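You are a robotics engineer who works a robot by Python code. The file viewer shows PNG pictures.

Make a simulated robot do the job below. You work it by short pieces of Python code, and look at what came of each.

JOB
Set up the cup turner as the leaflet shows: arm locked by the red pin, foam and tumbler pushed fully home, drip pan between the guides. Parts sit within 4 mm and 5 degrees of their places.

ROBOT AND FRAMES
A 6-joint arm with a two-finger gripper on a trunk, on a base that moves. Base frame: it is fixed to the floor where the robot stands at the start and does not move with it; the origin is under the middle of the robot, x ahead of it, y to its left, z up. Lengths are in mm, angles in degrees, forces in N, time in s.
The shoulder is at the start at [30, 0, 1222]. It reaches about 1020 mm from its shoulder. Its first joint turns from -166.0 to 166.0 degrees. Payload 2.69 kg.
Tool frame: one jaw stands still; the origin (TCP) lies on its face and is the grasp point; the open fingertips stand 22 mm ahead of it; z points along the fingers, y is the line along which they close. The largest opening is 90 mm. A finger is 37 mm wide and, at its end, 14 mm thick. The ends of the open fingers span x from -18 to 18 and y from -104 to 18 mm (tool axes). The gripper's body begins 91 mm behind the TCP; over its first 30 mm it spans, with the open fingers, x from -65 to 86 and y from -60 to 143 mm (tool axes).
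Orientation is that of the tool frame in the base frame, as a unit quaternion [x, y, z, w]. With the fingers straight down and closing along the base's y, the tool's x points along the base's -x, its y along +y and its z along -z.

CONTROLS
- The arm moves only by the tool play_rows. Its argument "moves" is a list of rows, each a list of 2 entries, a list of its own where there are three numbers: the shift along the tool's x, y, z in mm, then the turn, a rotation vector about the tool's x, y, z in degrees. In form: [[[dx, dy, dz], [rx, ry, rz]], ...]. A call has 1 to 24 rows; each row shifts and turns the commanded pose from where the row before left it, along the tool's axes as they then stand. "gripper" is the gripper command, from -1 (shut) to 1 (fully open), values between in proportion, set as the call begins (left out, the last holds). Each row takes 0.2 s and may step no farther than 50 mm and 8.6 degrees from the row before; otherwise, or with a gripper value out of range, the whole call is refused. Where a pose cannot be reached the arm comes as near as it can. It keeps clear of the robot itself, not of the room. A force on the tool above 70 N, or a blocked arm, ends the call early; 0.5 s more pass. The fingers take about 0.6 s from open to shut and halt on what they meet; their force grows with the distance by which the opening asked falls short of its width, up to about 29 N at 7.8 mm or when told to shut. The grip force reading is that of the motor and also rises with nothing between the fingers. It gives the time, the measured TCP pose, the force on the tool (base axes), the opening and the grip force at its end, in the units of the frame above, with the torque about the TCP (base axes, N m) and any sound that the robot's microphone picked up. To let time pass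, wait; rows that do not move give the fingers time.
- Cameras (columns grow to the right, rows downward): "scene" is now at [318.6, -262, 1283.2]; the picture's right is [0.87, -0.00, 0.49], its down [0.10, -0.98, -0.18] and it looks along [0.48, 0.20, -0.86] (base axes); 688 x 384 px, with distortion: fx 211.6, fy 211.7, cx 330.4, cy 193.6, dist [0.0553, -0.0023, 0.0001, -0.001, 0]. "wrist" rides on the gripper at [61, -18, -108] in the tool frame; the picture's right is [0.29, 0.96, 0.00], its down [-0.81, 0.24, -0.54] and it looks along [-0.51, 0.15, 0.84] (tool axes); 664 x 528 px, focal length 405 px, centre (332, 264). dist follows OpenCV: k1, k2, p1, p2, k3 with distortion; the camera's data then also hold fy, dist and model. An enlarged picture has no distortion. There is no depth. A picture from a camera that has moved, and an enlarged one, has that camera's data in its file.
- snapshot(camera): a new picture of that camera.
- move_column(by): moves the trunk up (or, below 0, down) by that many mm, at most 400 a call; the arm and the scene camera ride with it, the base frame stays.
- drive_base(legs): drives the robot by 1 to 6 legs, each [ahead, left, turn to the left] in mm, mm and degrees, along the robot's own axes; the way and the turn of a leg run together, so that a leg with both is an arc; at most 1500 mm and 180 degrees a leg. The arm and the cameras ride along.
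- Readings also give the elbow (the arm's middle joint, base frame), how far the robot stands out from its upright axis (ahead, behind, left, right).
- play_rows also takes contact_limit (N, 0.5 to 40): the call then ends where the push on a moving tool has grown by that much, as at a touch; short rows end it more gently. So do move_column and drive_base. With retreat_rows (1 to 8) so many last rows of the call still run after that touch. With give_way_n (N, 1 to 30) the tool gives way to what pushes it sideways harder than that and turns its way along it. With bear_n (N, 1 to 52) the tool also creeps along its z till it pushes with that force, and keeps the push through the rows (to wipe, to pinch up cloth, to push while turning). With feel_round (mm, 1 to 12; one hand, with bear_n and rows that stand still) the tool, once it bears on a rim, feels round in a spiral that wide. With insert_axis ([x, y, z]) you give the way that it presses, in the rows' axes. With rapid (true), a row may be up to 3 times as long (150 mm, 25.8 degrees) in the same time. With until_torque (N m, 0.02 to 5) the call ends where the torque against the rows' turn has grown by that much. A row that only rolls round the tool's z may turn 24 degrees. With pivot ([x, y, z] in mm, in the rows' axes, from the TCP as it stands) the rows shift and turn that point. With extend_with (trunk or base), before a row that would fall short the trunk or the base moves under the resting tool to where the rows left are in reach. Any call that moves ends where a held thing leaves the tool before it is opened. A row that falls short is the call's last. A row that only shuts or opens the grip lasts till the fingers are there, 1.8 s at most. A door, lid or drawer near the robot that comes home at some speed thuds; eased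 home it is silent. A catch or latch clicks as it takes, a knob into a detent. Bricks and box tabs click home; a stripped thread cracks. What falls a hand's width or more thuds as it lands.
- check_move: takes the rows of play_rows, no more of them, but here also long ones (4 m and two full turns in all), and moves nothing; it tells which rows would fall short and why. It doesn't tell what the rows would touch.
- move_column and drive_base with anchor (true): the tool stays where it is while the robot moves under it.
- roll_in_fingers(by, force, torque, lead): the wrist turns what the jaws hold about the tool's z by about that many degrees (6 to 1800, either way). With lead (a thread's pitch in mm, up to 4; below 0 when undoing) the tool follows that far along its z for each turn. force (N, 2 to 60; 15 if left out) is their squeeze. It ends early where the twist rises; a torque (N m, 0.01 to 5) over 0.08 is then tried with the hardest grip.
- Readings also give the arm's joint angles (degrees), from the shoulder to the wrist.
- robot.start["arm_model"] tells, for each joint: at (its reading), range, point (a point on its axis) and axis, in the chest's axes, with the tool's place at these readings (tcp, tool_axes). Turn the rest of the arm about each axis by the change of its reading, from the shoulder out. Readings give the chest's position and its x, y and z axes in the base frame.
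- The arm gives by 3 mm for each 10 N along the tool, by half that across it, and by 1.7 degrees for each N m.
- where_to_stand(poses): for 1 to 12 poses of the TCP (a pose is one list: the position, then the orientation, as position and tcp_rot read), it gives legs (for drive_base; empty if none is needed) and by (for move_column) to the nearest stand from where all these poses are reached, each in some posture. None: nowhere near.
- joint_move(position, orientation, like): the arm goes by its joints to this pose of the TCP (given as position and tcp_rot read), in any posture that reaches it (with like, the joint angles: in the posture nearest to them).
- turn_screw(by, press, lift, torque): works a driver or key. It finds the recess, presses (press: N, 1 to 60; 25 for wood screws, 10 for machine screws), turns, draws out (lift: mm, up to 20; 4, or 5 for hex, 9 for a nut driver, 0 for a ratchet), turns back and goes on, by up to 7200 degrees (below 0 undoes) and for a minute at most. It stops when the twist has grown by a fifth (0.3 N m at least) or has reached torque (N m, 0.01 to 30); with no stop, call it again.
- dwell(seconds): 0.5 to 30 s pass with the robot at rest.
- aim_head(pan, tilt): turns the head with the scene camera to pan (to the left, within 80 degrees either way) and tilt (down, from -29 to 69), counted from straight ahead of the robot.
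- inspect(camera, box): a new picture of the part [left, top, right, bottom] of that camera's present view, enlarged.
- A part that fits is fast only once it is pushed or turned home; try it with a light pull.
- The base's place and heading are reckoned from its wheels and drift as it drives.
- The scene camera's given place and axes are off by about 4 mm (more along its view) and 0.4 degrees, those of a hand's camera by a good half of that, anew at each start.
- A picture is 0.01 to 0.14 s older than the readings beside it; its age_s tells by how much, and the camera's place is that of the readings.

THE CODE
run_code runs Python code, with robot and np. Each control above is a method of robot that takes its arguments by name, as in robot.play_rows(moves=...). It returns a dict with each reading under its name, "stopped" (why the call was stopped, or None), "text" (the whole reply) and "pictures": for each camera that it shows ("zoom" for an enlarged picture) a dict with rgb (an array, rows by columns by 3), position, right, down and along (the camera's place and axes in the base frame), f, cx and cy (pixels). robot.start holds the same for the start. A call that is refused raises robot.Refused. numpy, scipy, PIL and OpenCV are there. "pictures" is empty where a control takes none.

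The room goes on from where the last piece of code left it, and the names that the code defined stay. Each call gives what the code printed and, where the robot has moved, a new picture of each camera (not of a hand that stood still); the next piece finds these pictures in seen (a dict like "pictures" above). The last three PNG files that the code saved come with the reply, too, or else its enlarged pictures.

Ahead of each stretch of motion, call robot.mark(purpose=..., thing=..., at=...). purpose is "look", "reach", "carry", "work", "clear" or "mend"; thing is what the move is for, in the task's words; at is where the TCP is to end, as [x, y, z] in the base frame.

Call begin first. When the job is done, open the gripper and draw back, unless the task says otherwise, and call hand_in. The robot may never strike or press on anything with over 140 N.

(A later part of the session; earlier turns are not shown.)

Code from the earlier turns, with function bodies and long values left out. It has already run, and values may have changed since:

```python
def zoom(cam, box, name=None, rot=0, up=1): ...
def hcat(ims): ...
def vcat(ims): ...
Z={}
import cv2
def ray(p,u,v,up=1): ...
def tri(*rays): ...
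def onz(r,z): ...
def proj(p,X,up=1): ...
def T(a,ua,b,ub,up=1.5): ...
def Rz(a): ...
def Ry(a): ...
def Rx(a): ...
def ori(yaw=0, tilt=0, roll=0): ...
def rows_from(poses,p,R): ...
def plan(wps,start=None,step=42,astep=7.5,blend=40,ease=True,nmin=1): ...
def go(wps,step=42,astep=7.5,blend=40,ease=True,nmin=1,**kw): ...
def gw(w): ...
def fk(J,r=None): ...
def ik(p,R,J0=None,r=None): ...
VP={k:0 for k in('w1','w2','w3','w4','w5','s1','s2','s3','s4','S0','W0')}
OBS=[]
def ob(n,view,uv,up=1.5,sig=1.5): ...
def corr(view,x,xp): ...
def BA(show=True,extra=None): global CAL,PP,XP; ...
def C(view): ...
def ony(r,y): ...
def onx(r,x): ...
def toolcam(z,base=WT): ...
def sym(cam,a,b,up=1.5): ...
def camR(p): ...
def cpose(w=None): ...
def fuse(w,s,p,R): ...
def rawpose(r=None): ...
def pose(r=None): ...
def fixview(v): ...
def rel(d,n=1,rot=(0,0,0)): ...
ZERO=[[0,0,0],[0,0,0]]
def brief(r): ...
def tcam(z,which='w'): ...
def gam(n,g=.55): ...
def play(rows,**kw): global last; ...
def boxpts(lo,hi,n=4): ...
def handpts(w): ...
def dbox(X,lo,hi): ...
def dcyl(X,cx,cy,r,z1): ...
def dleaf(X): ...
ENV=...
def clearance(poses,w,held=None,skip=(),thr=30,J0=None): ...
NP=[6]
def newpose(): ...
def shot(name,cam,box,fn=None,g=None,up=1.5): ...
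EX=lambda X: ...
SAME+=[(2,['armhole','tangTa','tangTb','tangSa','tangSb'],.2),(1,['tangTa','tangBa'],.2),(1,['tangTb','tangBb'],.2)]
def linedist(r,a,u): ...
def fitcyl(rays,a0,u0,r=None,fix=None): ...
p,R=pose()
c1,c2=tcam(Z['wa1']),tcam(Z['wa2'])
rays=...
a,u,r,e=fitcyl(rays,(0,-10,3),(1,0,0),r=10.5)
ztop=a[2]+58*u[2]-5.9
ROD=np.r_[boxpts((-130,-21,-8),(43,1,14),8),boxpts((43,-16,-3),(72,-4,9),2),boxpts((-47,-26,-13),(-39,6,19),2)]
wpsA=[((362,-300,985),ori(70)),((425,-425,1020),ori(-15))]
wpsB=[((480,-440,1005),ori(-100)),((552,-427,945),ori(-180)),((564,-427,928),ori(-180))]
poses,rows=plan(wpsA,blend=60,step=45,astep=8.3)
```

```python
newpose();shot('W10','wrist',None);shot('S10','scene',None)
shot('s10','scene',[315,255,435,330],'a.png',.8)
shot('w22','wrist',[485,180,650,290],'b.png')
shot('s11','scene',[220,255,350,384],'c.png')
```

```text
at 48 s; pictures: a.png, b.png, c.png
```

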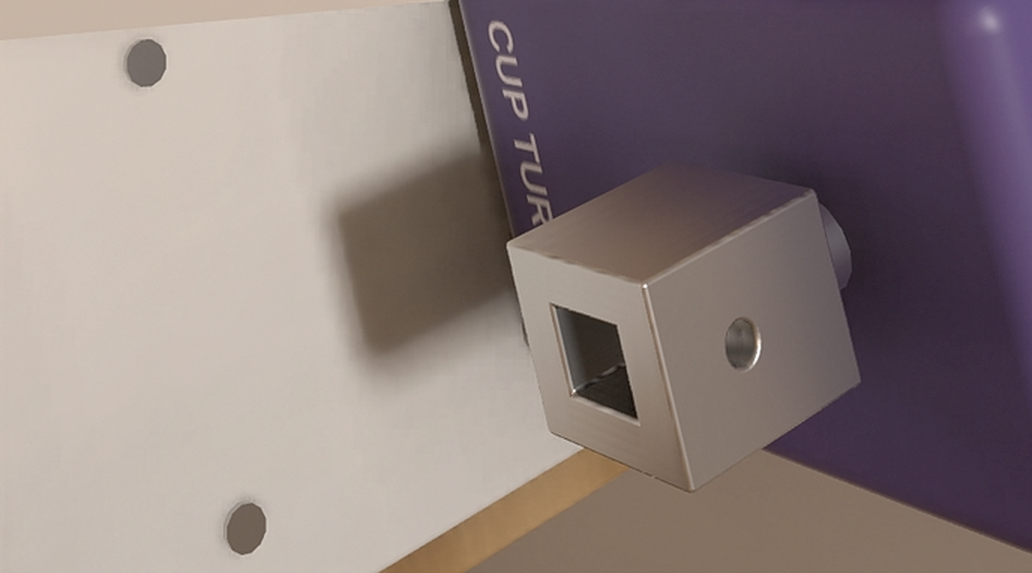

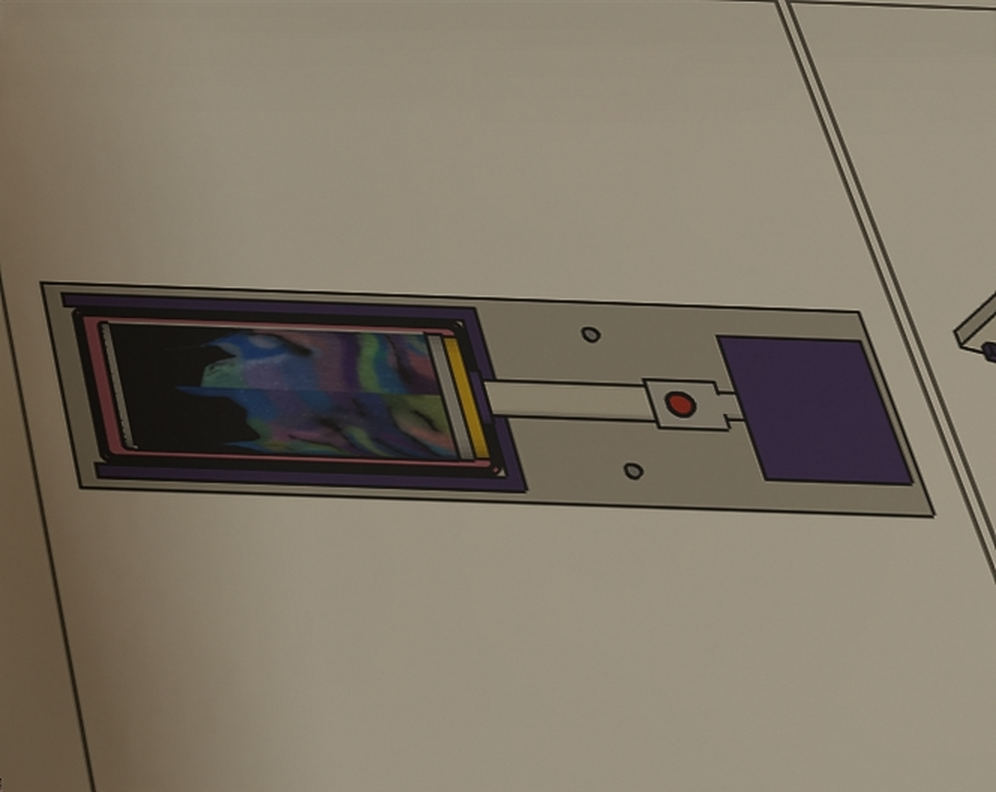

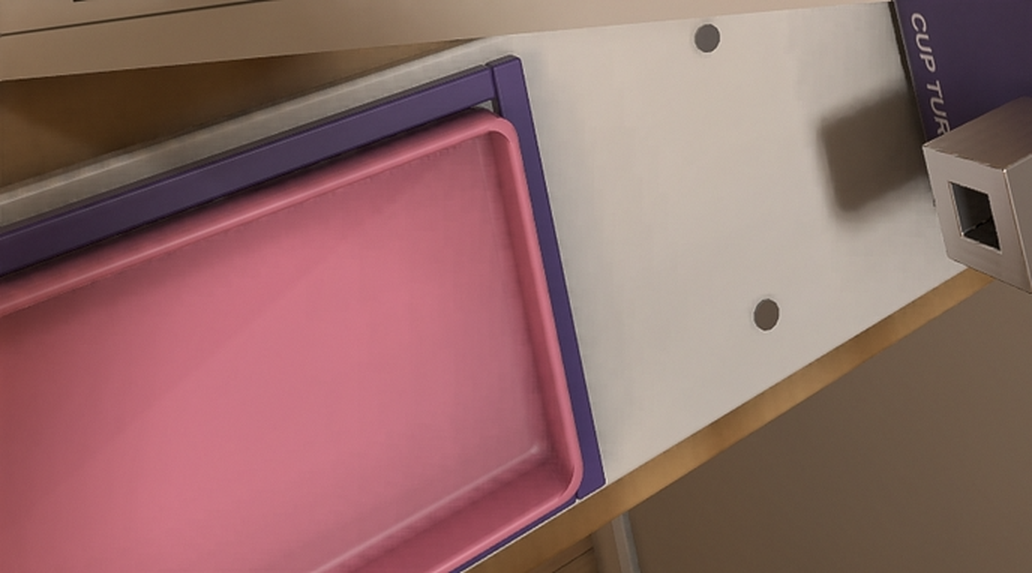

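```python
for n,uv in {'dotL':(146,62.5),'dotR':(246,528),'sockhole':(743,344),'sock_ftL':(644,285),'sock_ftR':(692,491),'sock_fbL':(507,244),'sock_fbR':(550,431),'sock_btL':(814,191),'sock_btR':(860,380),
 'sockh_TL':(617,323),'sockh_TR':(639,421),'sockh_BL':(551,302),'sockh_BR':(572,395)}.items(): ob(n,'s10',uv)
for n,a_,b_ in [('sockh_TL',(511,308),(383,423)),('sockh_TR',(513,360),(342,416)),('sockh_BL',(479,295),(389,391)),('sockh_BR',(481,345),(349,384))]: ob(n,'s1',a_,sig=2);ob(n,'w1',b_,sig=2)
SAME.append((0,['sockh_TL','sockh_TR','sockh_BL','sockh_BR','sock_ftL','sock_ftR'],.3))
ob('guide_fl','s11',(520,58),sig=2);ob('guide_fr','s11',(605,483),sig=2);ob('blue','S10',(40,45),1,.6);ob('leafTR','S10',(661,234),1,.7)
ob('leafBR','S10',(160.5,274.5),1,.7);ob('leafBR','W10',(462,156.5),1,.8);ob('leafBR','s2',(730,498))
BA(['sock','dot','leaf','guide_f'],extra=EX)
SC=np.mean([PP[k] for k in PP if k.startswith('sockh_') or k.startswith('sock_f')],0);print(SC)
H_=cv2.getPerspectiveTransform(np.float32([(41,283),(80,488),(935,516),(860,312)]),np.float32([(345.5,-476.5),(345.5,-356.5),(770.5,-356.5),(770.5,-476.5)]))
for n,uv in dict(guide_end=(63,300),pan_end=(88,385),tumbler_bottom=(112,385),mouth=(455,397),foam_end=(474,400),collar=(488,398),guide_far=(514,445),sock=(651,403),pin=(680,404),dot=(590,334),motor=(755,450)).items():
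    print(n,cv2.perspectiveTransform(np.float32([[uv]]),H_)[0,0])
```

```text
cost 66.23208900944331 cal [-4.56 -1.66  0.44 -0.31 -0.2  -0.24 -1.2  -2.61  7.31 -0.1   0.11  0.1 ] sd [1.43 0.78 2.4  0.09 0.08 0.1  0.48 1.51 2.34 0.08 0.08 0.09]
poses {0: [-0.4, 0.0, 1.07, 0.01, -0.02, -0.04], 1: [0.21, -0.1, -0.2, -0.01, -0.03, -0.02], 2: [0.24, 0.13, -0.0, -0.0, -0.02, 0.05], 3: [-0.16, 0.77, 0.06, 0.03, 0.01, 0.0], 4: [0.19, -0.07, -0.06, -0.0, -0.01, -0.0], 5: [-0.01, 0.21, 0.15, 0.02, -0.0, 0.0], 7: [1.13, -0.16, -0.27, -0.03, -0.03, -0.01], 8: [-0.0, 0.0, -0.0, -0.0, -0.0, 0.0], 9: [0.59, 0.01, -0.44, -0.02, -0.02, -0.01], 10: [0.04, 0.48, -0.11, 0.02, 0.02, 0.03]}
outliers []
dotL [ 629.08 -375.7   838.37] [0.8 0.7 2.9]
dotR [ 628.87 -456.62  838.49] [0.8 0.8 2.9]
guide_fl [ 570.22 -361.45  847.32] [0.7 0.7 2.9]
guide_fr [ 569.81 -469.19  847.19] [0.8 0.7 2.9]
leafBR [ 455.11 -330.13  834.02] [0.6 0.6 3. ]
leafTR [ 605.79 -330.61 1096.2 ] [0.9 0.7 2.8]
sock_btL [ 684.91 -402.32  930.73] [1.1 0.8 2.9]
sock_btR [ 684.94 -429.61  930.73] [1.1 0.8 2.9]
sock_fbL [ 649.37 -402.3   902.91] [0.9 0.7 2.9]
sock_fbR [ 649.41 -429.83  902.95] [0.9 0.7 2.9]
sock_ftL [ 649.31 -402.19  930.77] [0.9 0.7 2.9]
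sock_ftR [ 649.35 -429.61  930.76] [0.9 0.7 2.9]
sockh_BL [ 649.29 -409.22  910.21] [0.9 0.7 2.9]
sockh_BR [ 649.29 -422.57  910.17] [0.9 0.8 2.9]
sockh_TL [ 649.24 -408.97  923.66] [0.9 0.7 2.9]
sockh_TR [ 649.23 -422.38  923.55] [0.9 0.8 2.9]
sockhole [ 664.37 -416.17  930.73] [1.  0.7 2.9]
[ 649.31 -415.88  916.87]
guide_end [ 355.17 -466.54]
pan_end [ 359.46 -416.03]
tumbler_bottom [ 371.61 -416.51]
mouth [ 544.92 -416.33]
foam_end [ 554.23 -414.94]
collar [ 561.7  -416.41]
guide_far [ 568.19 -389.34]
sock [ 644.79 -416.74]
pin [ 659.59 -416.73]
dot [ 624.27 -457.06]
motor [ 690.41 -391.13]
at 48 s; pictures: none, as the robot has not moved
```

```python
from scipy.sparse import lil_matrix
def BA(show=True,extra=None,warm=True):
    global CAL,PP,XP
    names=sorted({o[0] for o in OBS});ni={n:i for i,n in enumerate(names)}
    pids=sorted(set(VP.values()));npz=len(pids);pi={p:i for i,p in enumerate(pids)}
    X0=[]
    for n in names:
        if n in PP: X0.append(PP[n]);continue
        rs=[ray(C(o[1]),o[2],o[3],o[4]) for o in OBS if o[0]==n]
        X0.append(tri(*rs)[0] if len(rs)>1 else onz(rs[0],840))
    X0=np.array(X0)
    views=sorted({o[1] for o in OBS});vo={v:[o for o in OBS if o[1]==v] for v in views}
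    def f(x,det=False):
        xp=x[12:12+6*npz].reshape(-1,6);X=x[12+6*npz:].reshape(-1,3);r=[];D=[]
        for v in views:
            q=corr(v,x,xp[pi[VP[v]]]);os_=vo[v]
            uv=proj(q,X[[ni[o[0]] for o in os_]]);up=np.array([[o[4]] for o in os_])
            e=((uv+.5)*up-.5-np.array([o[2:4] for o in os_]))/np.array([[o[5]] for o in os_])
            r.append(e.ravel())
            if det: D+=[(o[0],v,ee) for o,ee in zip(os_,e)]
        for ax,ns,s in SAME:
            v=X[[ni[n] for n in ns],ax];r.append((v-v.mean())/s)
        r.append(x[:12]/np.array([3,3,5,.35,.35,.35,1.6,1.6,2.5,.2,.2,.2]))
        r.append((xp/np.array([.4,.4,.4,.05,.05,.05])).ravel())
        r.append(((X-X0)/500).ravel())
        if extra: r.append(np.array(extra({n:X[ni[n]] for n in names})))
        return D if det else np.concatenate(r)
    x=np.r_[CAL,np.concatenate([XP.get(p,np.zeros(6)) for p in pids]),X0.ravel()]
    for it in range(5):
        r0=f(x);J=np.array([(f(x+np.eye(1,len(x),i)[0]*1e-4)-r0)/1e-4 for i in range(len(x))]).T
        w=1/np.sqrt(np.sqrt(1+(r0/2.5)**2)) if it>0 else np.ones(len(r0))
        dx=np.linalg.lstsq(J*w[:,None],-r0*w,rcond=None)[0];x=x+dx
        if np.abs(dx).max()<.02 and it>0: break
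    CAL=x[:12];XP=dict(zip(pids,x[12:12+6*npz].reshape(-1,6)));PP=dict(zip(names,x[12+6*npz:].reshape(-1,3)))
    sd=np.sqrt(np.diag(np.linalg.pinv(J.T@J)))
    print('cost',(f(x)**2).sum()/2,it,'cal',CAL,'sd',sd[:12]);print('poses',{k:v[:3].round(2).tolist() for k,v in XP.items()})
    print('outliers',[(a,b,c.round(1).tolist()) for a,b,c in f(x,True) if np.abs(c).max()>2.2])
    for n,e in zip(names,sd[12+6*npz:].reshape(-1,3)):
        if show is True or any(n.startswith(k) for k in show): print(n,PP[n],e.round(1))
EX=lambda X:[(X['tabE3'][2]-838.7)/1.2,(X['plate_nr'][2]-X['tabE3'][2]-10)/.5]
BA(['sock','dot','leaf','guide_f','tang','arm','tabE3','pin'],extra=EX)
SC=np.mean([PP[k] for k in PP if k.startswith('sockh_') or k.startswith('sock_f')],0);print(SC)
```

```text
cost 30.540822691973325 2 cal [-1.85 -1.7  -6.93 -0.36 -0.16 -0.18 -0.91  0.47  0.54 -0.15  0.01  0.12] sd [0.75 0.6  1.   0.08 0.08 0.09 0.43 0.72 0.98 0.07 0.07 0.08]
poses {0: [0.1, -0.12, 0.19], 1: [0.02, -0.14, -0.2], 2: [0.03, 0.21, 0.16], 3: [-0.11, 0.03, -0.07], 4: [0.12, -0.1, -0.07], 5: [-0.07, 0.09, 0.07], 7: [0.18, 0.3, -0.02], 8: [0.0, 0.0, -0.0], 9: [-0.18, -0.32, -0.17], 10: [-0.09, 0.05, 0.14]}
outliers []
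armhole [ 362.58 -311.6   885.12] [0.4 0.4 1.1]
dotL [ 626.3  -377.04  848.61] [0.7 0.6 1.2]
dotR [ 625.99 -457.33  848.73] [0.7 0.6 1.2]
guide_fl [ 568.03 -362.84  857.12] [0.7 0.6 1.3]
guide_fr [ 567.49 -469.87  857.01] [0.7 0.6 1.3]
leafBR [ 453.76 -331.61  843.64] [0.5 0.5 1.6]
leafTR [ 603.41 -332.16 1104.24] [0.8 0.6 1.2]
pintop [ 313.16 -221.71  873.89] [0.5 0.6 1.2]
sock_btL [ 681.45 -403.41  940.42] [0.9 0.6 1.3]
sock_btR [ 681.46 -430.48  940.41] [0.9 0.7 1.3]
sock_fbL [ 646.22 -403.34  912.83] [0.8 0.6 1.3]
sock_fbR [ 646.24 -430.65  912.85] [0.8 0.6 1.3]
sock_ftL [ 646.15 -403.21  940.45] [0.8 0.6 1.2]
sock_ftR [ 646.18 -430.42  940.43] [0.8 0.6 1.2]
sockh_BL [ 646.13 -410.19  920.08] [0.8 0.6 1.3]
sockh_BR [ 646.13 -423.44  920.02] [0.8 0.7 1.3]
sockh_TL [ 646.07 -409.93  933.4 ] [0.8 0.6 1.3]
sockh_TR [ 646.07 -423.24  933.27] [0.8 0.7 1.3]
sockhole [ 661.07 -417.1   940.41] [0.9 0.6 1.3]
tabE3 [796.51  40.52 838.46] [1.  0.7 1. ]
tangBa [ 356.59 -325.31  873.24] [0.4 0.5 1.2]
tangBb [ 368.47 -325.44  873.33] [0.4 0.5 1.2]
tangSa [ 356.79 -296.59  885.12] [0.4 0.4 1.1]
tangSb [ 368.58 -296.67  885.11] [0.4 0.4 1.1]
tangTa [ 356.66 -325.31  885.08] [0.4 0.4 1.1]
tangTb [ 368.37 -325.44  885.19] [0.4 0.4 1.1]
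[ 646.15 -416.8   926.66]
at 48 s; pictures: none, as the robot has not moved
```

```python
wpsB=[((470,-445,1005),ori(-105)),((540,-428,942),ori(-180.2)),((567,-426.6,929.8),ori(-180.2))]
clearance(plan(wpsB,blend=[60,15],step=15,astep=3)[0],19,ROD,thr=40)
poses,rows=plan(wpsB,blend=[60,15],step=45,astep=8.4);print(len(rows))
robot.mark(purpose='carry',thing='arm',at=[567,-426.6,929.8])
play(rows)
def err(p,R):
    q,Q=pose();print('at',q,'err',q-np.array(p),'rot',(Q*R.inv()).as_rotvec(degrees=True))
err(*wpsB[-1])
```

```text
[((7.9, 58), ('held', 'socket')), ((25.0, 48), ('wcam', 'leaf')), ((25.7, 51), ('body', 'leaf')), ((28.2, 57), ('mov', 'leaf')), ((31.2, 13), ('scam', 'leaf'))]
Jmin [ 38.53  40.56   0.    69.43   0.    42.95 -31.3    0.  ] 
Jmax [ 47.14  61.27   0.    96.11   0.24  49.22 141.66   0.  ] 
Jend [ 38.53  61.27   0.    69.43   0.01  49.22 141.66   0.  ]
22
t 53.0 stop None | p [ 564.6 -426.8  929.1] z [-0.002, 0.002, -1.0] y [-0.008, -1.0, -0.002] | F [0.4, -0.5, -0.4] M [0.0, -0.04, 0.01] w 18.7 g 28.4 | J [38.5, 60.3, 0.0, 71.0, 0.0, 48.6, 141.9] chestz 1221.3 {}
at [ 564.7  -425.61  929.57] err [-2.3   0.99 -0.23] rot [ 0.13  0.09 -0.28]
at 53 s; pictures: scene, wrist
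```

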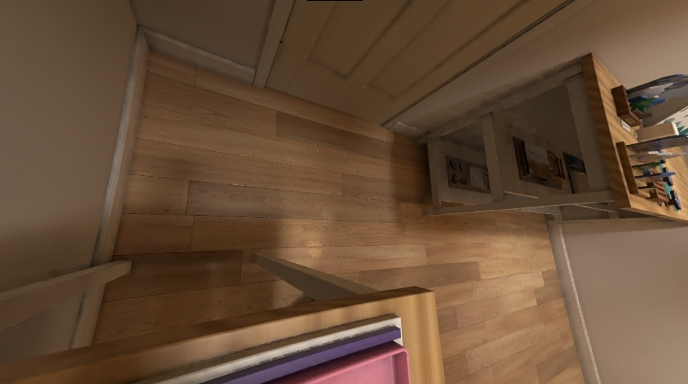

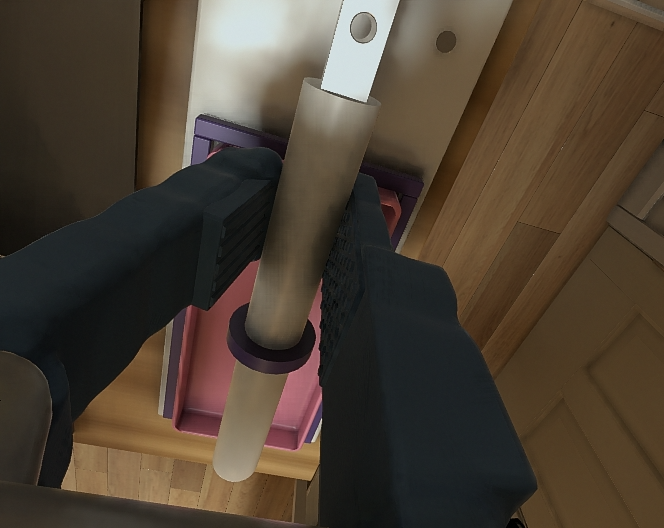

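```python
newpose();shot('W11','wrist',None);shot('S11','scene',None)
shot('w23','wrist',[180,0,470,200],'a.png',.7)
shot('w24','wrist',[145,370,335,490],'b.png',.8)
shot('s12','scene',[330,275,450,384],'c.png',.8)
for v in('w23','w24','s12'): print([(n,proj(C(v),PP[n],1.5)[0].round(1).tolist()) for n in('dotR','guide_fl','guide_fr','plate_nl','guide_nl_in','plate_nr','guide_nr_out')])
```

```text
[('dotR', [922.9, 138.9]), ('guide_fl', [53.8, 410.3]), ('guide_fr', [839.6, 637.6]), ('plate_nl', [-74.3, 1426.4]), ('guide_nl_in', [-22.0, 1443.7]), ('plate_nr', [462.7, 1520.4]), ('guide_nr_out', [447.3, 1527.4])]
[('dotR', [1592.0, -1646.1]), ('guide_fl', [265.5, -1231.9]), ('guide_fr', [1464.9, -885.1]), ('plate_nl', [70.1, 318.8]), ('guide_nl_in', [149.8, 345.2]), ('plate_nr', [889.6, 462.3]), ('guide_nr_out', [866.0, 473.0])]
[('dotR', [-2183.6, 1227.5]), ('guide_fl', [-1367.2, 2478.2]), ('guide_fr', [-1068.0, 773.6]), ('plate_nl', [626.9, 996.8]), ('guide_nl_in', [621.0, 977.7]), ('plate_nr', [581.7, 236.2]), ('guide_nr_out', [583.5, 297.8])]
at 53 s; pictures: a.png, b.png, c.png
```

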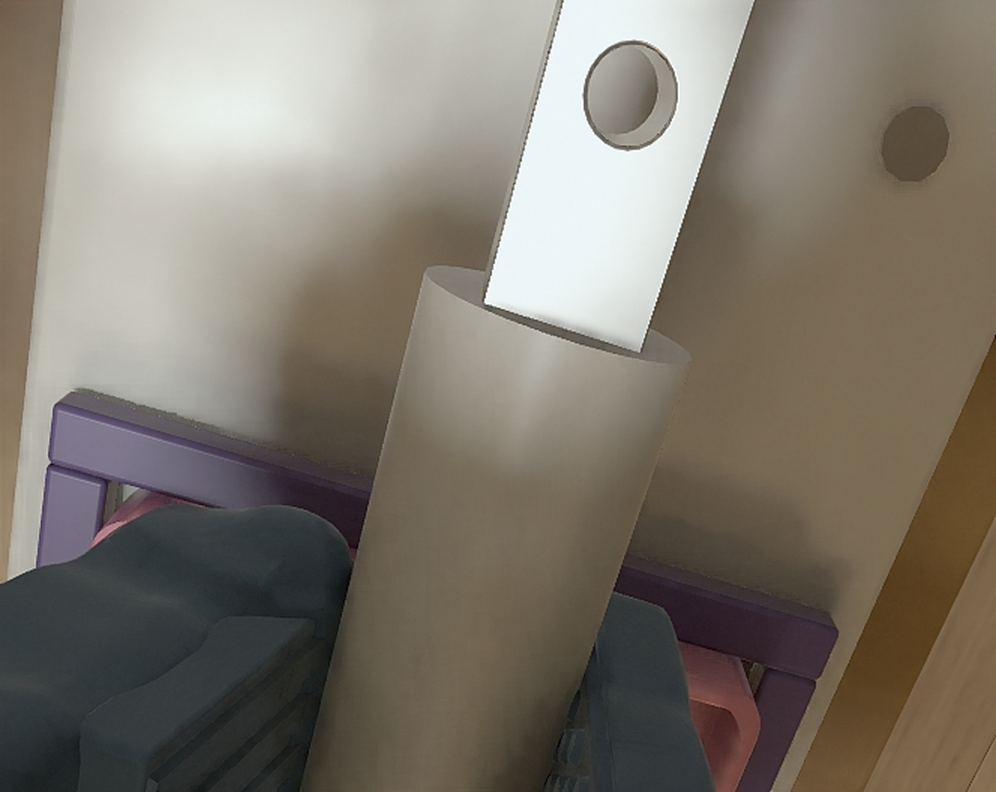

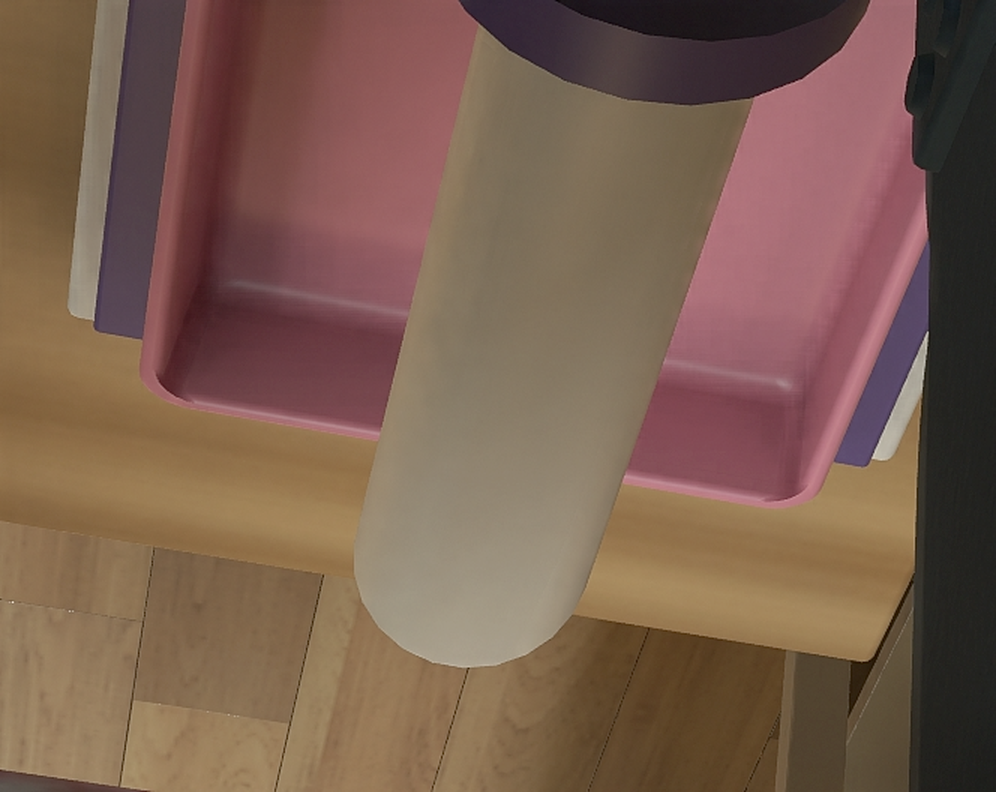

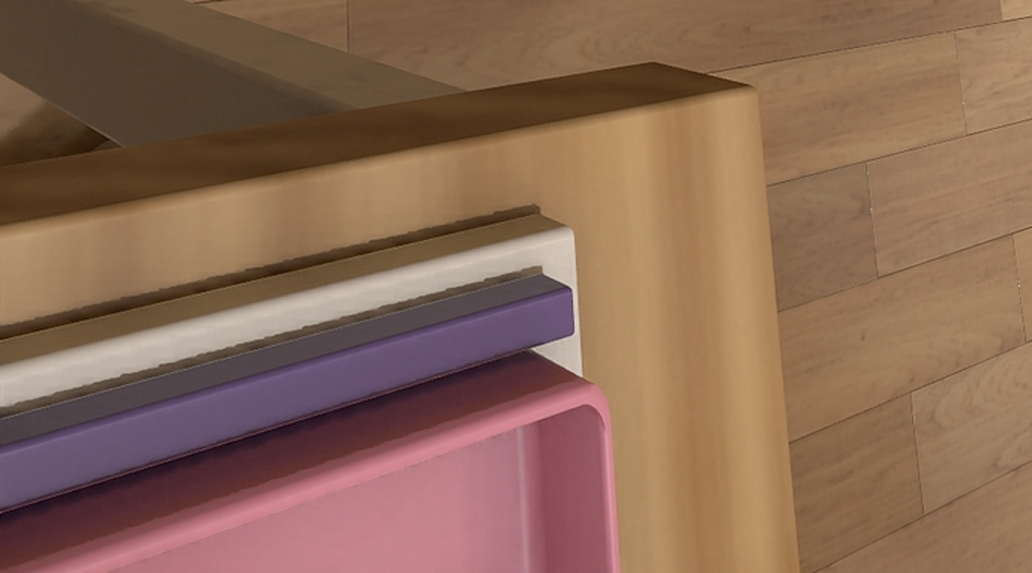

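```python
ob('dotR','w23',(915,144),sig=2);ob('guide_fl','w23',(55,406),sig=4);ob('guide_fr','w23',(837,632),sig=4)
ob('plate_nl','w24',(69,315),sig=3);ob('plate_nr','w24',(888,460),sig=3);ob('guide_nr_out','w24',(866,466),sig=3);ob('tabNR','w24',(872,661),sig=3)
ob('plate_nr','s12',(572,229),sig=3);ob('guide_nr_out','s12',(570,289),sig=3);ob('tabNR','s12',(755,87),sig=3)
BA(['sockhole','dot','guide_f','armh'],extra=EX)
SC=np.mean([PP[k] for k in PP if k.startswith('sockh_') or k.startswith('sock_f')],0);print(SC)
c=C('w23');p,R=pose();p=p+XP[NP[0]][:3]
for zt in (931.5,932.5): print(zt,onz(ray(c,630.5,95,1.5),zt),onz(ray(c,483,302,1.5),zt),onz(ray(c,641,353,1.5),zt))
rays=[ray(c,*uv,1.5) for uv in[(422,279),(304,790),(691,362),(535,790)]]+[ray(C('w24'),*uv,1.5) for uv in[(478,30),(753,100),(356,545),(583,595)]]
print(fitcyl(rays,(636,-416,926.5),(1,0,0),r=10.5),p)
```

```text
cost 43.34440852700843 2 cal [-1.24 -1.6  -7.5  -0.31 -0.23 -0.16 -0.57  0.58  0.12 -0.12 -0.01  0.11] sd [0.7  0.54 0.97 0.08 0.07 0.08 0.37 0.68 0.96 0.07 0.06 0.07]
poses {0: [0.1, -0.25, 0.1], 1: [0.05, -0.12, -0.18], 2: [0.05, 0.23, 0.18], 3: [-0.13, 0.06, -0.08], 4: [0.11, -0.13, -0.08], 5: [-0.08, 0.09, 0.07], 7: [0.2, 0.19, -0.02], 8: [-0.0, -0.0, 0.0], 9: [-0.2, -0.11, -0.1], 10: [-0.13, 0.1, -0.28], 11: [0.04, -0.06, 0.47]}
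outliers []
armhole [ 362.31 -311.64  885.2 ] [0.3 0.3 1.1]
dotL [ 626.31 -377.02  848.44] [0.5 0.4 1.2]
dotR [ 625.71 -457.13  848.82] [0.4 0.4 1.2]
guide_fl [ 568.37 -362.85  856.29] [0.4 0.4 1.2]
guide_fr [ 567.81 -470.2   856.16] [0.5 0.5 1.2]
sockhole [ 661.22 -417.2   940.25] [0.7 0.5 1.2]
[ 646.3  -416.91  926.48]
931.5 [ 622.62 -416.39  931.5 ] [ 607.46 -410.3   931.5 ] [ 607.33 -422.33  931.5 ]
932.5 [ 622.64 -416.32  932.5 ] [ 607.62 -410.28  932.5 ] [ 607.49 -422.2   932.5 ]
(array([ 636.  , -416.42,  924.54]), array([ 1.  , -0.01, -0.01]), 10.5, np.float64(0.4782463458263386)) [ 564.74 -425.67  930.05]
at 53 s; pictures: none, as the robot has not moved
```

```python
robot.mark(purpose='work',thing='arm',at=[604,-426.4,929.7])
play(rel((7.5,-0.7,-0.2),2,rot=(0,0,0.25)));err((572,-426.4,929.5),ori(-180.2))
q,Q=pose();d=np.array([0,-426.4-q[1],929.5-q[2]]);d=np.where(np.abs(d)>0.6,d*0.7,0);print(d)
play(rel(d+[1,0,0],1)+rel((8,0,0),5)+rel((20,0,0),5)+rel((7,0,0),5),contact_limit=7);err((604,-426.4,929.5),ori(-180.2))
```

```text
t 54.5 stop None | p [ 572.9 -425.1  932. ] z [-0.002, 0.002, -1.0] y [-0.008, -1.0, -0.002] | F [-0.4, 0.7, -0.4] M [0.0, -0.08, 0.04] w 18.7 g 28.9 | J [38.2, 61.0, 0.0, 69.2, 0.0, 49.7, 142.3] chestz 1221.3 {}
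at [ 572.89 -425.31  931.61] err [0.89 1.09 2.11] rot [ 0.13  0.12 -0.27]
[ 0.   -0.76 -1.48]
t 57.9 stop stopped in row 15: the force on the tool changed by as much as was asked; the commanded pose now lies on the row's line, as far along as the tool got | p [ 602.  -427.8  929.2] z [-0.004, 0.006, -1.0] y [0.006, -1.0, -0.006] | F [-1.0, 3.5, -0.3] M [0.02, -0.09, 0.15] w 18.7 g 29.0 | J [36.8, 65.1, 0.0, 60.5, 0.2, 54.5, 142.8] chestz 1221.3 {'stopped in row 15': "the force on the tool changed by as much as was asked; the commanded pose now lies on the row's line, as far along as the tool got"}
at [ 602.79 -427.34  929.57] err [-1.21 -0.94  0.07] rot [0.41 0.19 0.5 ]
at 58 s; pictures: scene, wrist
```

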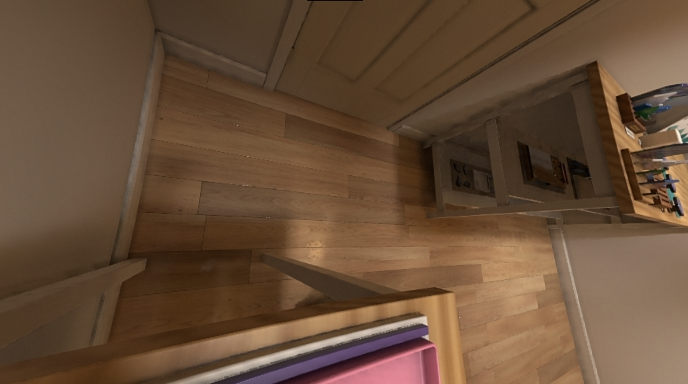

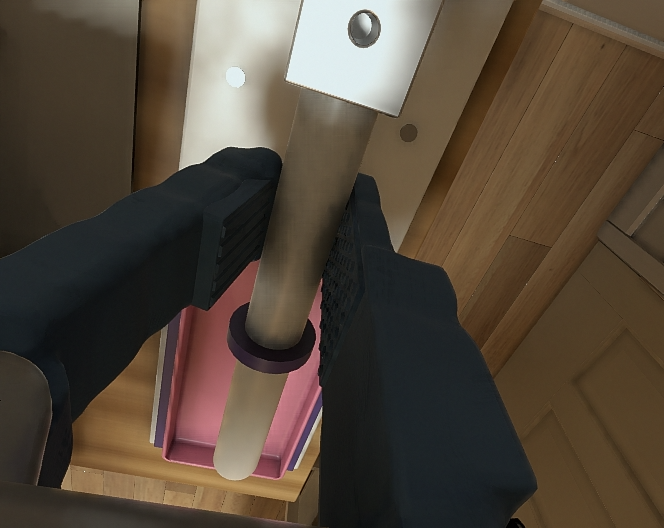

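```python
newpose();shot('W12','wrist',None)
shot('w25','wrist',[308,0,420,88],'a.png',.8)
shot('w26','wrist',[215,0,450,170],'b.png',.8)
```

```text
at 58 s; pictures: a.png, b.png
```

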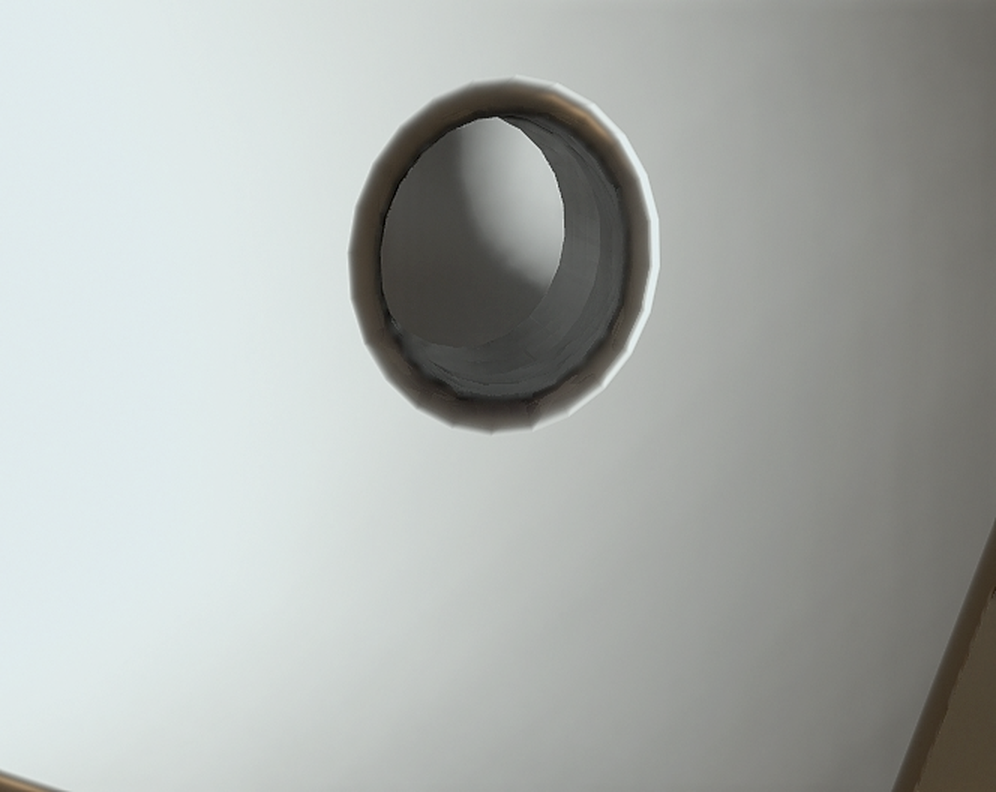

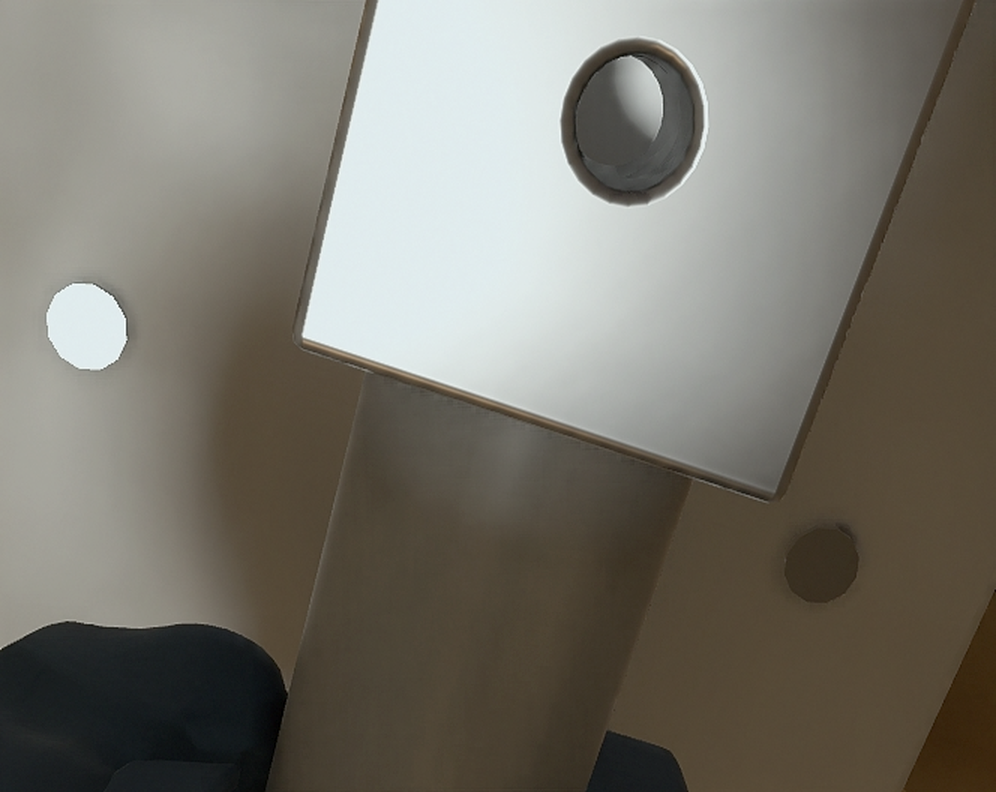

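```python
ob('dotL','w26',(87.5,326),sig=2);ob('dotR','w26',(821.5,564),sig=2);ob('sockhole','w26',(634.5,122),sig=2);ob('sockhole','w25',(505,255),sig=4);ob('sock_ftL','w26',(298,345),sig=4);ob('sock_ftR','w26',(777,497),sig=4)
BA(['sockhole','pin','board'],extra=EX)
print('sock hole tool',onz(ray(tcam(Z['w25']),505,255,1.5),3.2-14),'tang hole tool',onz(ray(tcam(Z['w23']),630.5,95,1.5),3.2-6))
c=C('w25');print([onz(ray(c,*uv,1.5),939.5) for uv in[(380,255),(628,255),(505,113),(500,400)]])
# pin head
rays=[ray(C('w18'),*uv,1.5) for uv in[(641,600),(631,700),(741,605),(734,712)]]+[ray(C('s7'),*uv,1.5) for uv in[(445,481),(515,519),(425,549),(455,570)]]+[ray(C('s2'),*uv,1.5) for uv in[(414,254),(451,254),(433,237),(432,271)]]
print(fitcyl(rays,(313,-221.7,866),(0,0,1),fix=lambda a,u:[u[0]*300,u[1]*300]))
print('bottom front',ony(ray(C('w18'),692,574,1.5),-221.7-7),'top far',ony(ray(C('w18'),681,742,1.5),-221.7+6.4),'top near',ony(ray(C('w18'),683,686,1.5),-221.7-6.4))
```

```text
cost 44.77996508115853 2 cal [-1.35 -1.52 -7.5  -0.29 -0.22 -0.15 -0.56  0.45  0.18 -0.14  0.    0.12] sd [0.69 0.47 0.97 0.07 0.06 0.08 0.32 0.66 0.95 0.06 0.06 0.07]
poses {0: [0.11, -0.31, 0.05], 1: [0.03, -0.15, -0.19], 2: [0.04, 0.23, 0.18], 3: [-0.13, 0.04, -0.08], 4: [0.11, -0.11, -0.07], 5: [-0.08, 0.09, 0.07], 7: [0.17, 0.27, 0.0], 8: [0.0, 0.0, -0.0], 9: [-0.23, -0.07, -0.06], 10: [-0.16, 0.09, -0.28], 11: [-0.1, -0.01, 0.5], 12: [0.24, -0.08, -0.04]}
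outliers []
board1 [ 293.18 -290.85  858.17] [0.3 0.4 1.2]
board2 [ 294.06 -152.02  858.26] [0.5 0.6 1.2]
pintop [ 312.82 -221.67  873.94] [0.4 0.5 1.2]
sockhole [ 660.91 -417.08  940.34] [0.4 0.4 1.1]
sock hole tool [ 57.89 -10.12 -10.8 ] tang hole tool [57.86 -9.81 -2.8 ]
[array([ 660.04, -414.3 ,  939.5 ]), array([ 661.75, -419.95,  939.5 ]), array([ 663.61, -416.19,  939.5 ]), array([ 657.99, -418.05,  939.5 ])]
(array([ 312.91, -220.95,  866.  ]), array([ 0.01, -0.  ,  1.  ]), np.float64(5.56392155817824), np.float64(4.724203238889864))
bottom front [ 314.77 -228.7   859.31] top far [ 311.74 -215.3   874.41] top near [ 314.61 -228.1   873.85]
at 58 s; pictures: none, as the robot has not moved
```

```python
def dcylx(X,x0,x1,r,cy=-417,cz=926.5):
    q=np.stack([np.hypot(X[:,1]-cy,X[:,2]-cz)-r,np.maximum(x0-X[:,0],X[:,0]-x1)],1);return np.linalg.norm(np.maximum(q,0),axis=1)+np.minimum(q.max(1),0)
ENV['rod']=lambda X:np.minimum(dcylx(X,474,646,10.5),dcylx(X,556,564,16))
ENV['torso']=lambda X:np.maximum(np.hypot(X[:,0],X[:,1])-165,X[:,2]-1300)
wps=[((601,-430,978),ori(-180)),((410,-425,985),ori(-180,0,2)),((315,-250,950),ori(-180,0,7)),((312.8,-230.5,903),ori(-180,0,7))]
bl=[12,70,25]
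clearance(plan(wps,blend=bl,step=10)[0],26,thr=35)
robot.mark(purpose='clear',thing='arm',at=[601,-430,978])
play(rel((0,-2,0),1)+[ZERO],gripper=gw(28))
shot('w27','wrist',[308,0,420,88],'a.png',.8)
```

```text
[((0.3, 0), ('fix', 'rod')), ((4.0, 1), ('mov', 'rod')), ((22.1, 50), ('mov', 'board')), ((24.2, 50), ('fix', 'board')), ((26.0, 50), ('mov', 'posts')), ((26.4, 0), ('fix', 'socket')), ((26.6, 0), ('mov', 'socket')), ((27.8, 10), ('mov', 'leaf')), ((29.5, 49), ('fix', 'posts')), ((32.1, 12), ('body', 'leaf'))]
Jmin [  35.65   32.17    0.     59.88 -102.8     5.61  136.07    0.  ] 
Jmax [ 46.22  65.21   0.   137.98   0.3   57.22 247.01   0.  ] 
Jend [  35.65   39.11    0.    137.98 -102.8     5.77  247.01    0.  ]
t 58.6 stop None | p [ 602.3 -430.9  929.4] z [-0.004, -0.002, -1.0] y [-0.002, -1.0, 0.002] | F [0.2, -0.2, -0.6] M [-0.01, -0.03, -0.02] w 28.4 g 0.1 | J [36.8, 65.2, 0.0, 60.3, -0.2, 54.3, 143.6] chestz 1221.3 {}
at 59 s; pictures: scene, wrist, a.png
```

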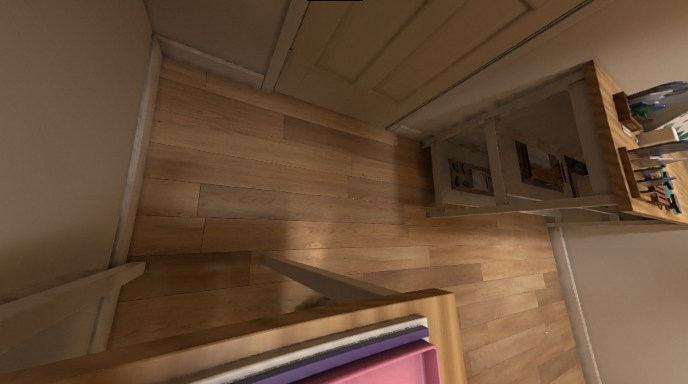

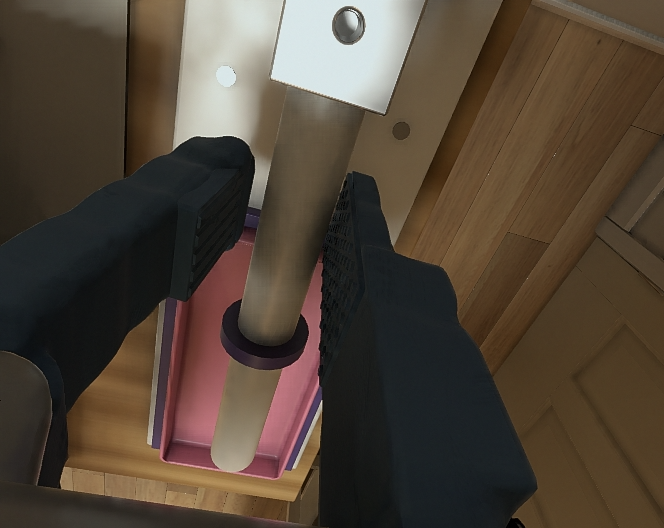

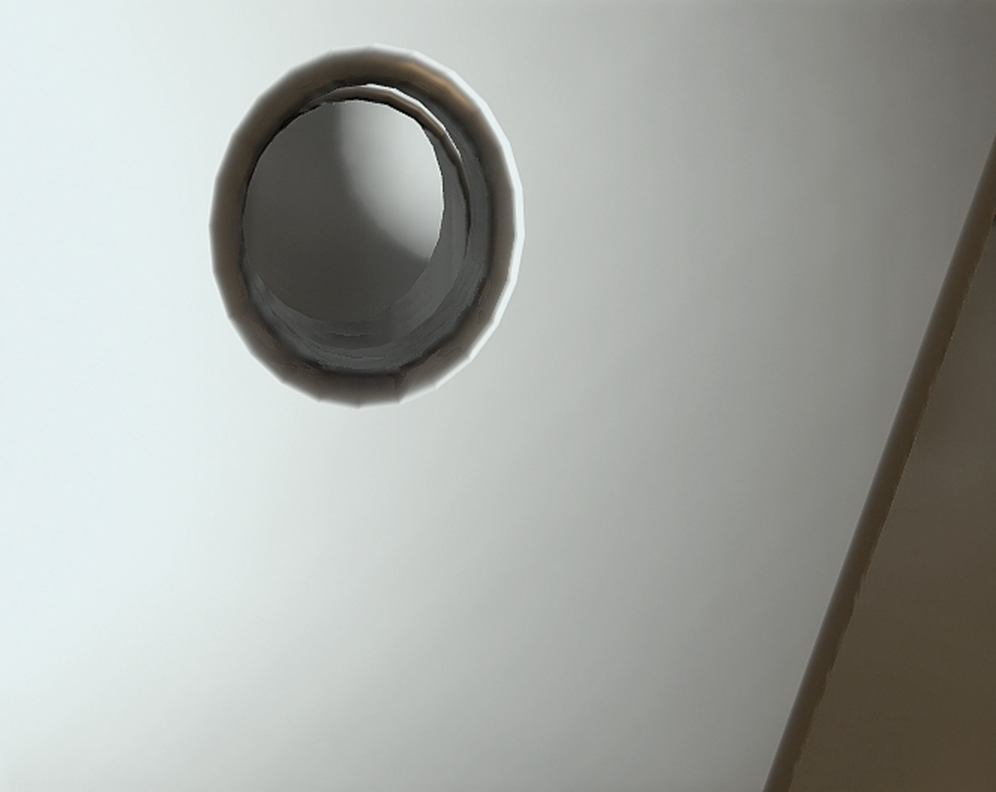

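```python
PINC=np.array([312.8,-221.7,875.])
Rp=ori(-130,0,7)
TP=PINC+Rz(-130).apply([0,7,0])-Rp.apply([0,0,5.9]);print(TP)
pre=TP+Rz(-130).apply([0,1.8,0])+[0,0,23]
wps=[((601,-431,978),ori(-180)),((410,-425,985),ori(-160,0,3)),((pre[0]+3,pre[1]-20,950),Rp),(pre,Rp)]
bl=[12,70,25]
clearance(plan(wps,blend=bl,step=10)[0],26,thr=35)
poses,rows=plan(wps,blend=bl,step=38);print(len(rows),robot.check_move(moves=rows)['text'],[p.round(0).tolist() for p,_ in poses[:4]])
robot.mark(purpose='reach',thing='red pin',at=TP.round(1).tolist())
play(rows);err(pre,Rp)
```

```text
[ 317.61 -225.74  880.86]
[((1.5, 1), ('mov', 'rod')), ((3.0, 0), ('fix', 'rod')), ((22.9, 50), ('mov', 'board')), ((25.0, 50), ('fix', 'board')), ((26.0, 0), ('fix', 'socket')), ((26.0, 0), ('mov', 'socket')), ((26.6, 11), ('body', 'leaf')), ((27.3, 9), ('mov', 'leaf')), ((31.9, 49), ('fix', 'posts')), ((32.8, 13), ('wcam', 'leaf'))]
Jmin [36.91 31.75  0.   59.71 -1.92 -5.31 86.23  0.  ] 
Jmax [ 46.48  65.31   0.   139.49   4.24  57.2  143.37   0.  ] 
Jend [ 38.15  38.71   0.   139.49   1.94  -5.31  89.9    0.  ]
15 every row is in reach [[602.0, -430.0, 946.0], [599.0, -431.0, 974.0], [565.0, -430.0, 979.0], [529.0, -429.0, 981.0]]
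t 62.0 stop None | p [ 318.8 -225.1  903.8] z [0.096, -0.079, -0.992] y [0.758, -0.641, 0.124] | F [-0.6, 0.4, 0.1] M [-0.03, 0.01, -0.01] w 28.4 g 0.0 | J [37.9, 38.7, 0.0, 139.9, 1.5, -5.8, 90.9] chestz 1221.7 {}
at [ 318.64 -224.59  903.34] err [-0.35  2.31 -0.52] rot [ 0.02 -0.14 -0.27]
at 62 s; pictures: scene, wrist
```

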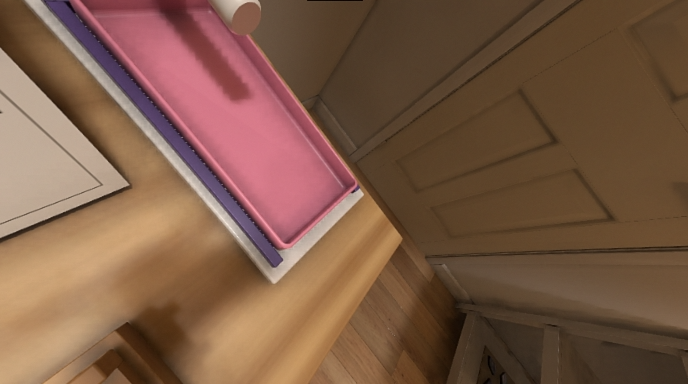

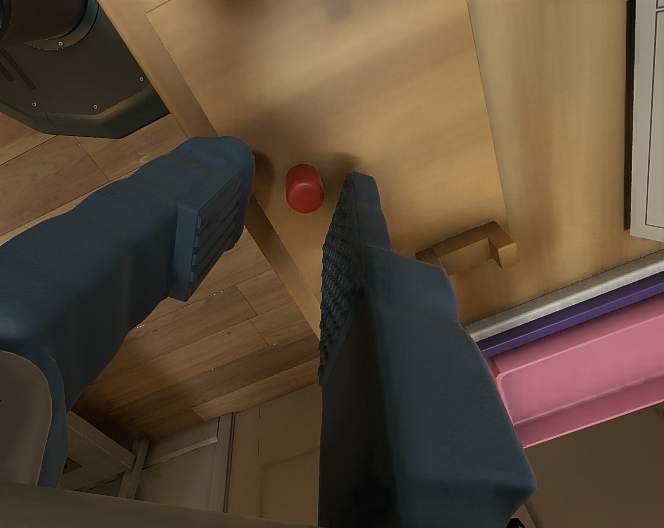

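```python
newpose();shot('W13','wrist',None);shot('S13','scene',None)
shot('w28','wrist',[245,140,365,235],'a.png',.75)
shot('s13','scene',[180,0,300,66],'b.png',.75)
print(proj(C('w28'),PP['pintop'],1.5),proj(C('W13'),PP['board2']))
```

```text
[[496.56 525.2 ]] [[148.94  22.77]]
at 62 s; pictures: a.png, b.png
```

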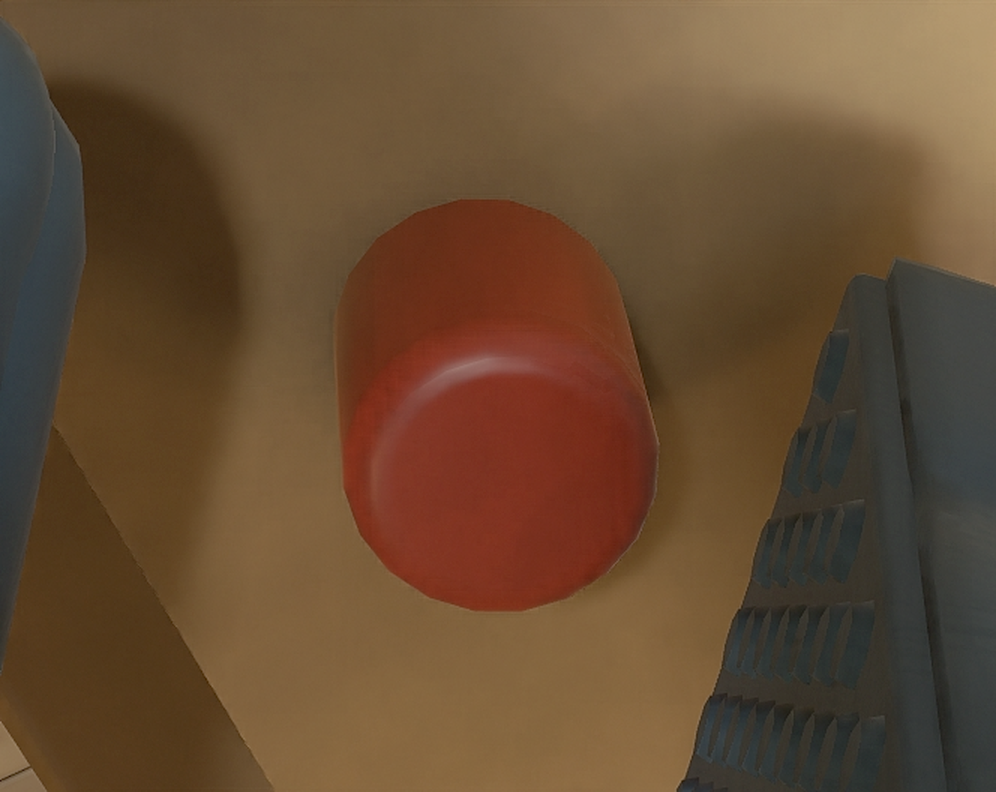

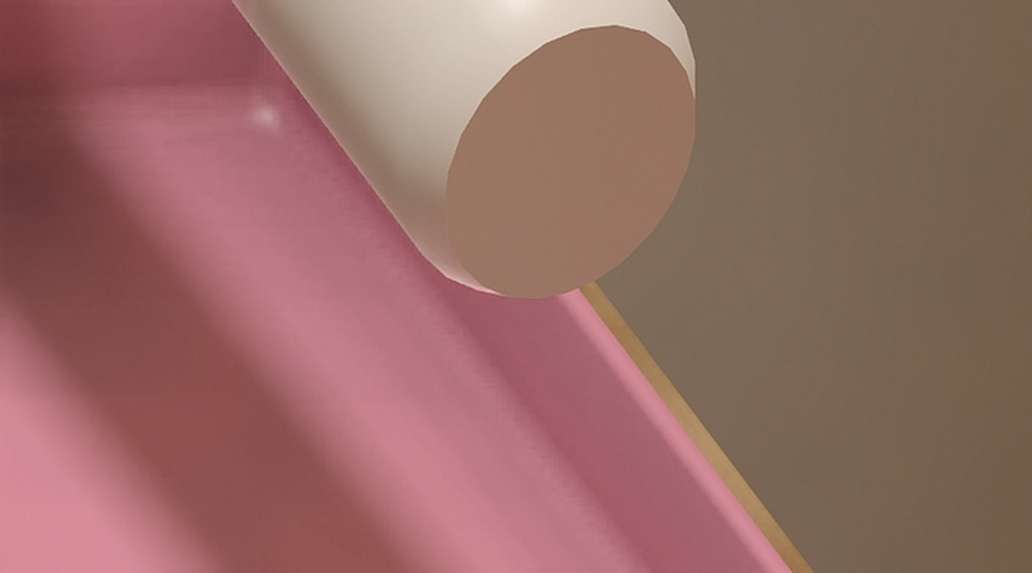

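```python
for n in('plate_nl','leafBR','tabNR','plate_nr'): print(n,proj(C('S13'),PP[n]),proj(C('W13'),PP[n]))
c=C('w28');X=onz(ray(c,502,472,1.5),874);print('pin',X,'board',onz(ray(C('W13'),146,13),858.2)-PP['board2'])
pp=np.array([onz(ray(c,*uv,1.5),872.5) for uv in[(343,487),(357,535),(388,575),(430,598),(500,611),(565,598),(610,565),(645,520),(659,460)]])
def circ(pp):
    A=np.c_[2*pp[:,:2],np.ones(len(pp))];s=np.linalg.lstsq(A,(pp[:,:2]**2).sum(1),rcond=None)[0];return s[:2],np.sqrt(s[2]+s[:2]@s[:2])
print(circ(pp))
print(circ(np.array([onz(ray(c,*uv,1.5),858.5) for uv in[(337,320),(349,275),(377,238),(415,212),(462,199),(510,200),(557,217),(595,247),(620,288)]])))
shot('s14','scene',[110,160,420,300],'a.png',.8);shot('w29','wrist',[460,200,664,400],'b.png',.8)
for n in('plate_nl','leafBR','tabNR','plate_nr','guide_nl_in'): print(n,proj(C('s14'),PP[n],1.5),proj(C('w29'),PP[n],1.5))
```

```text
plate_nl [[277.37 284.67]] [[451.06 345.08]]
leafBR [[134.64 187.08]] [[628.19 236.77]]
tabNR [[403.43 238.  ]] [[405.03 467.41]]
plate_nr [[365.4  195.48]] [[486.8  441.45]]
pin [ 314.16 -219.45  874.  ] board [ 0.8   2.45 -0.06]
(array([ 313.91, -219.95]), np.float64(7.036409504438573))
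(array([ 314.12, -219.72]), np.float64(6.970294072359368))
plate_nl [[542.89 475.04]] [[152.93 574.81]]
leafBR [[ 74.15 141.88]] [[854.35 145.93]]
tabNR [[975.53 316.28]] [[ -29.32 1059.19]]
plate_nr [[845.42 170.1 ]] [[294.45 956.41]]
guide_nl_in [[570.75 392.66]] [[256.95 642.63]]
at 62 s; pictures: a.png, b.png
```

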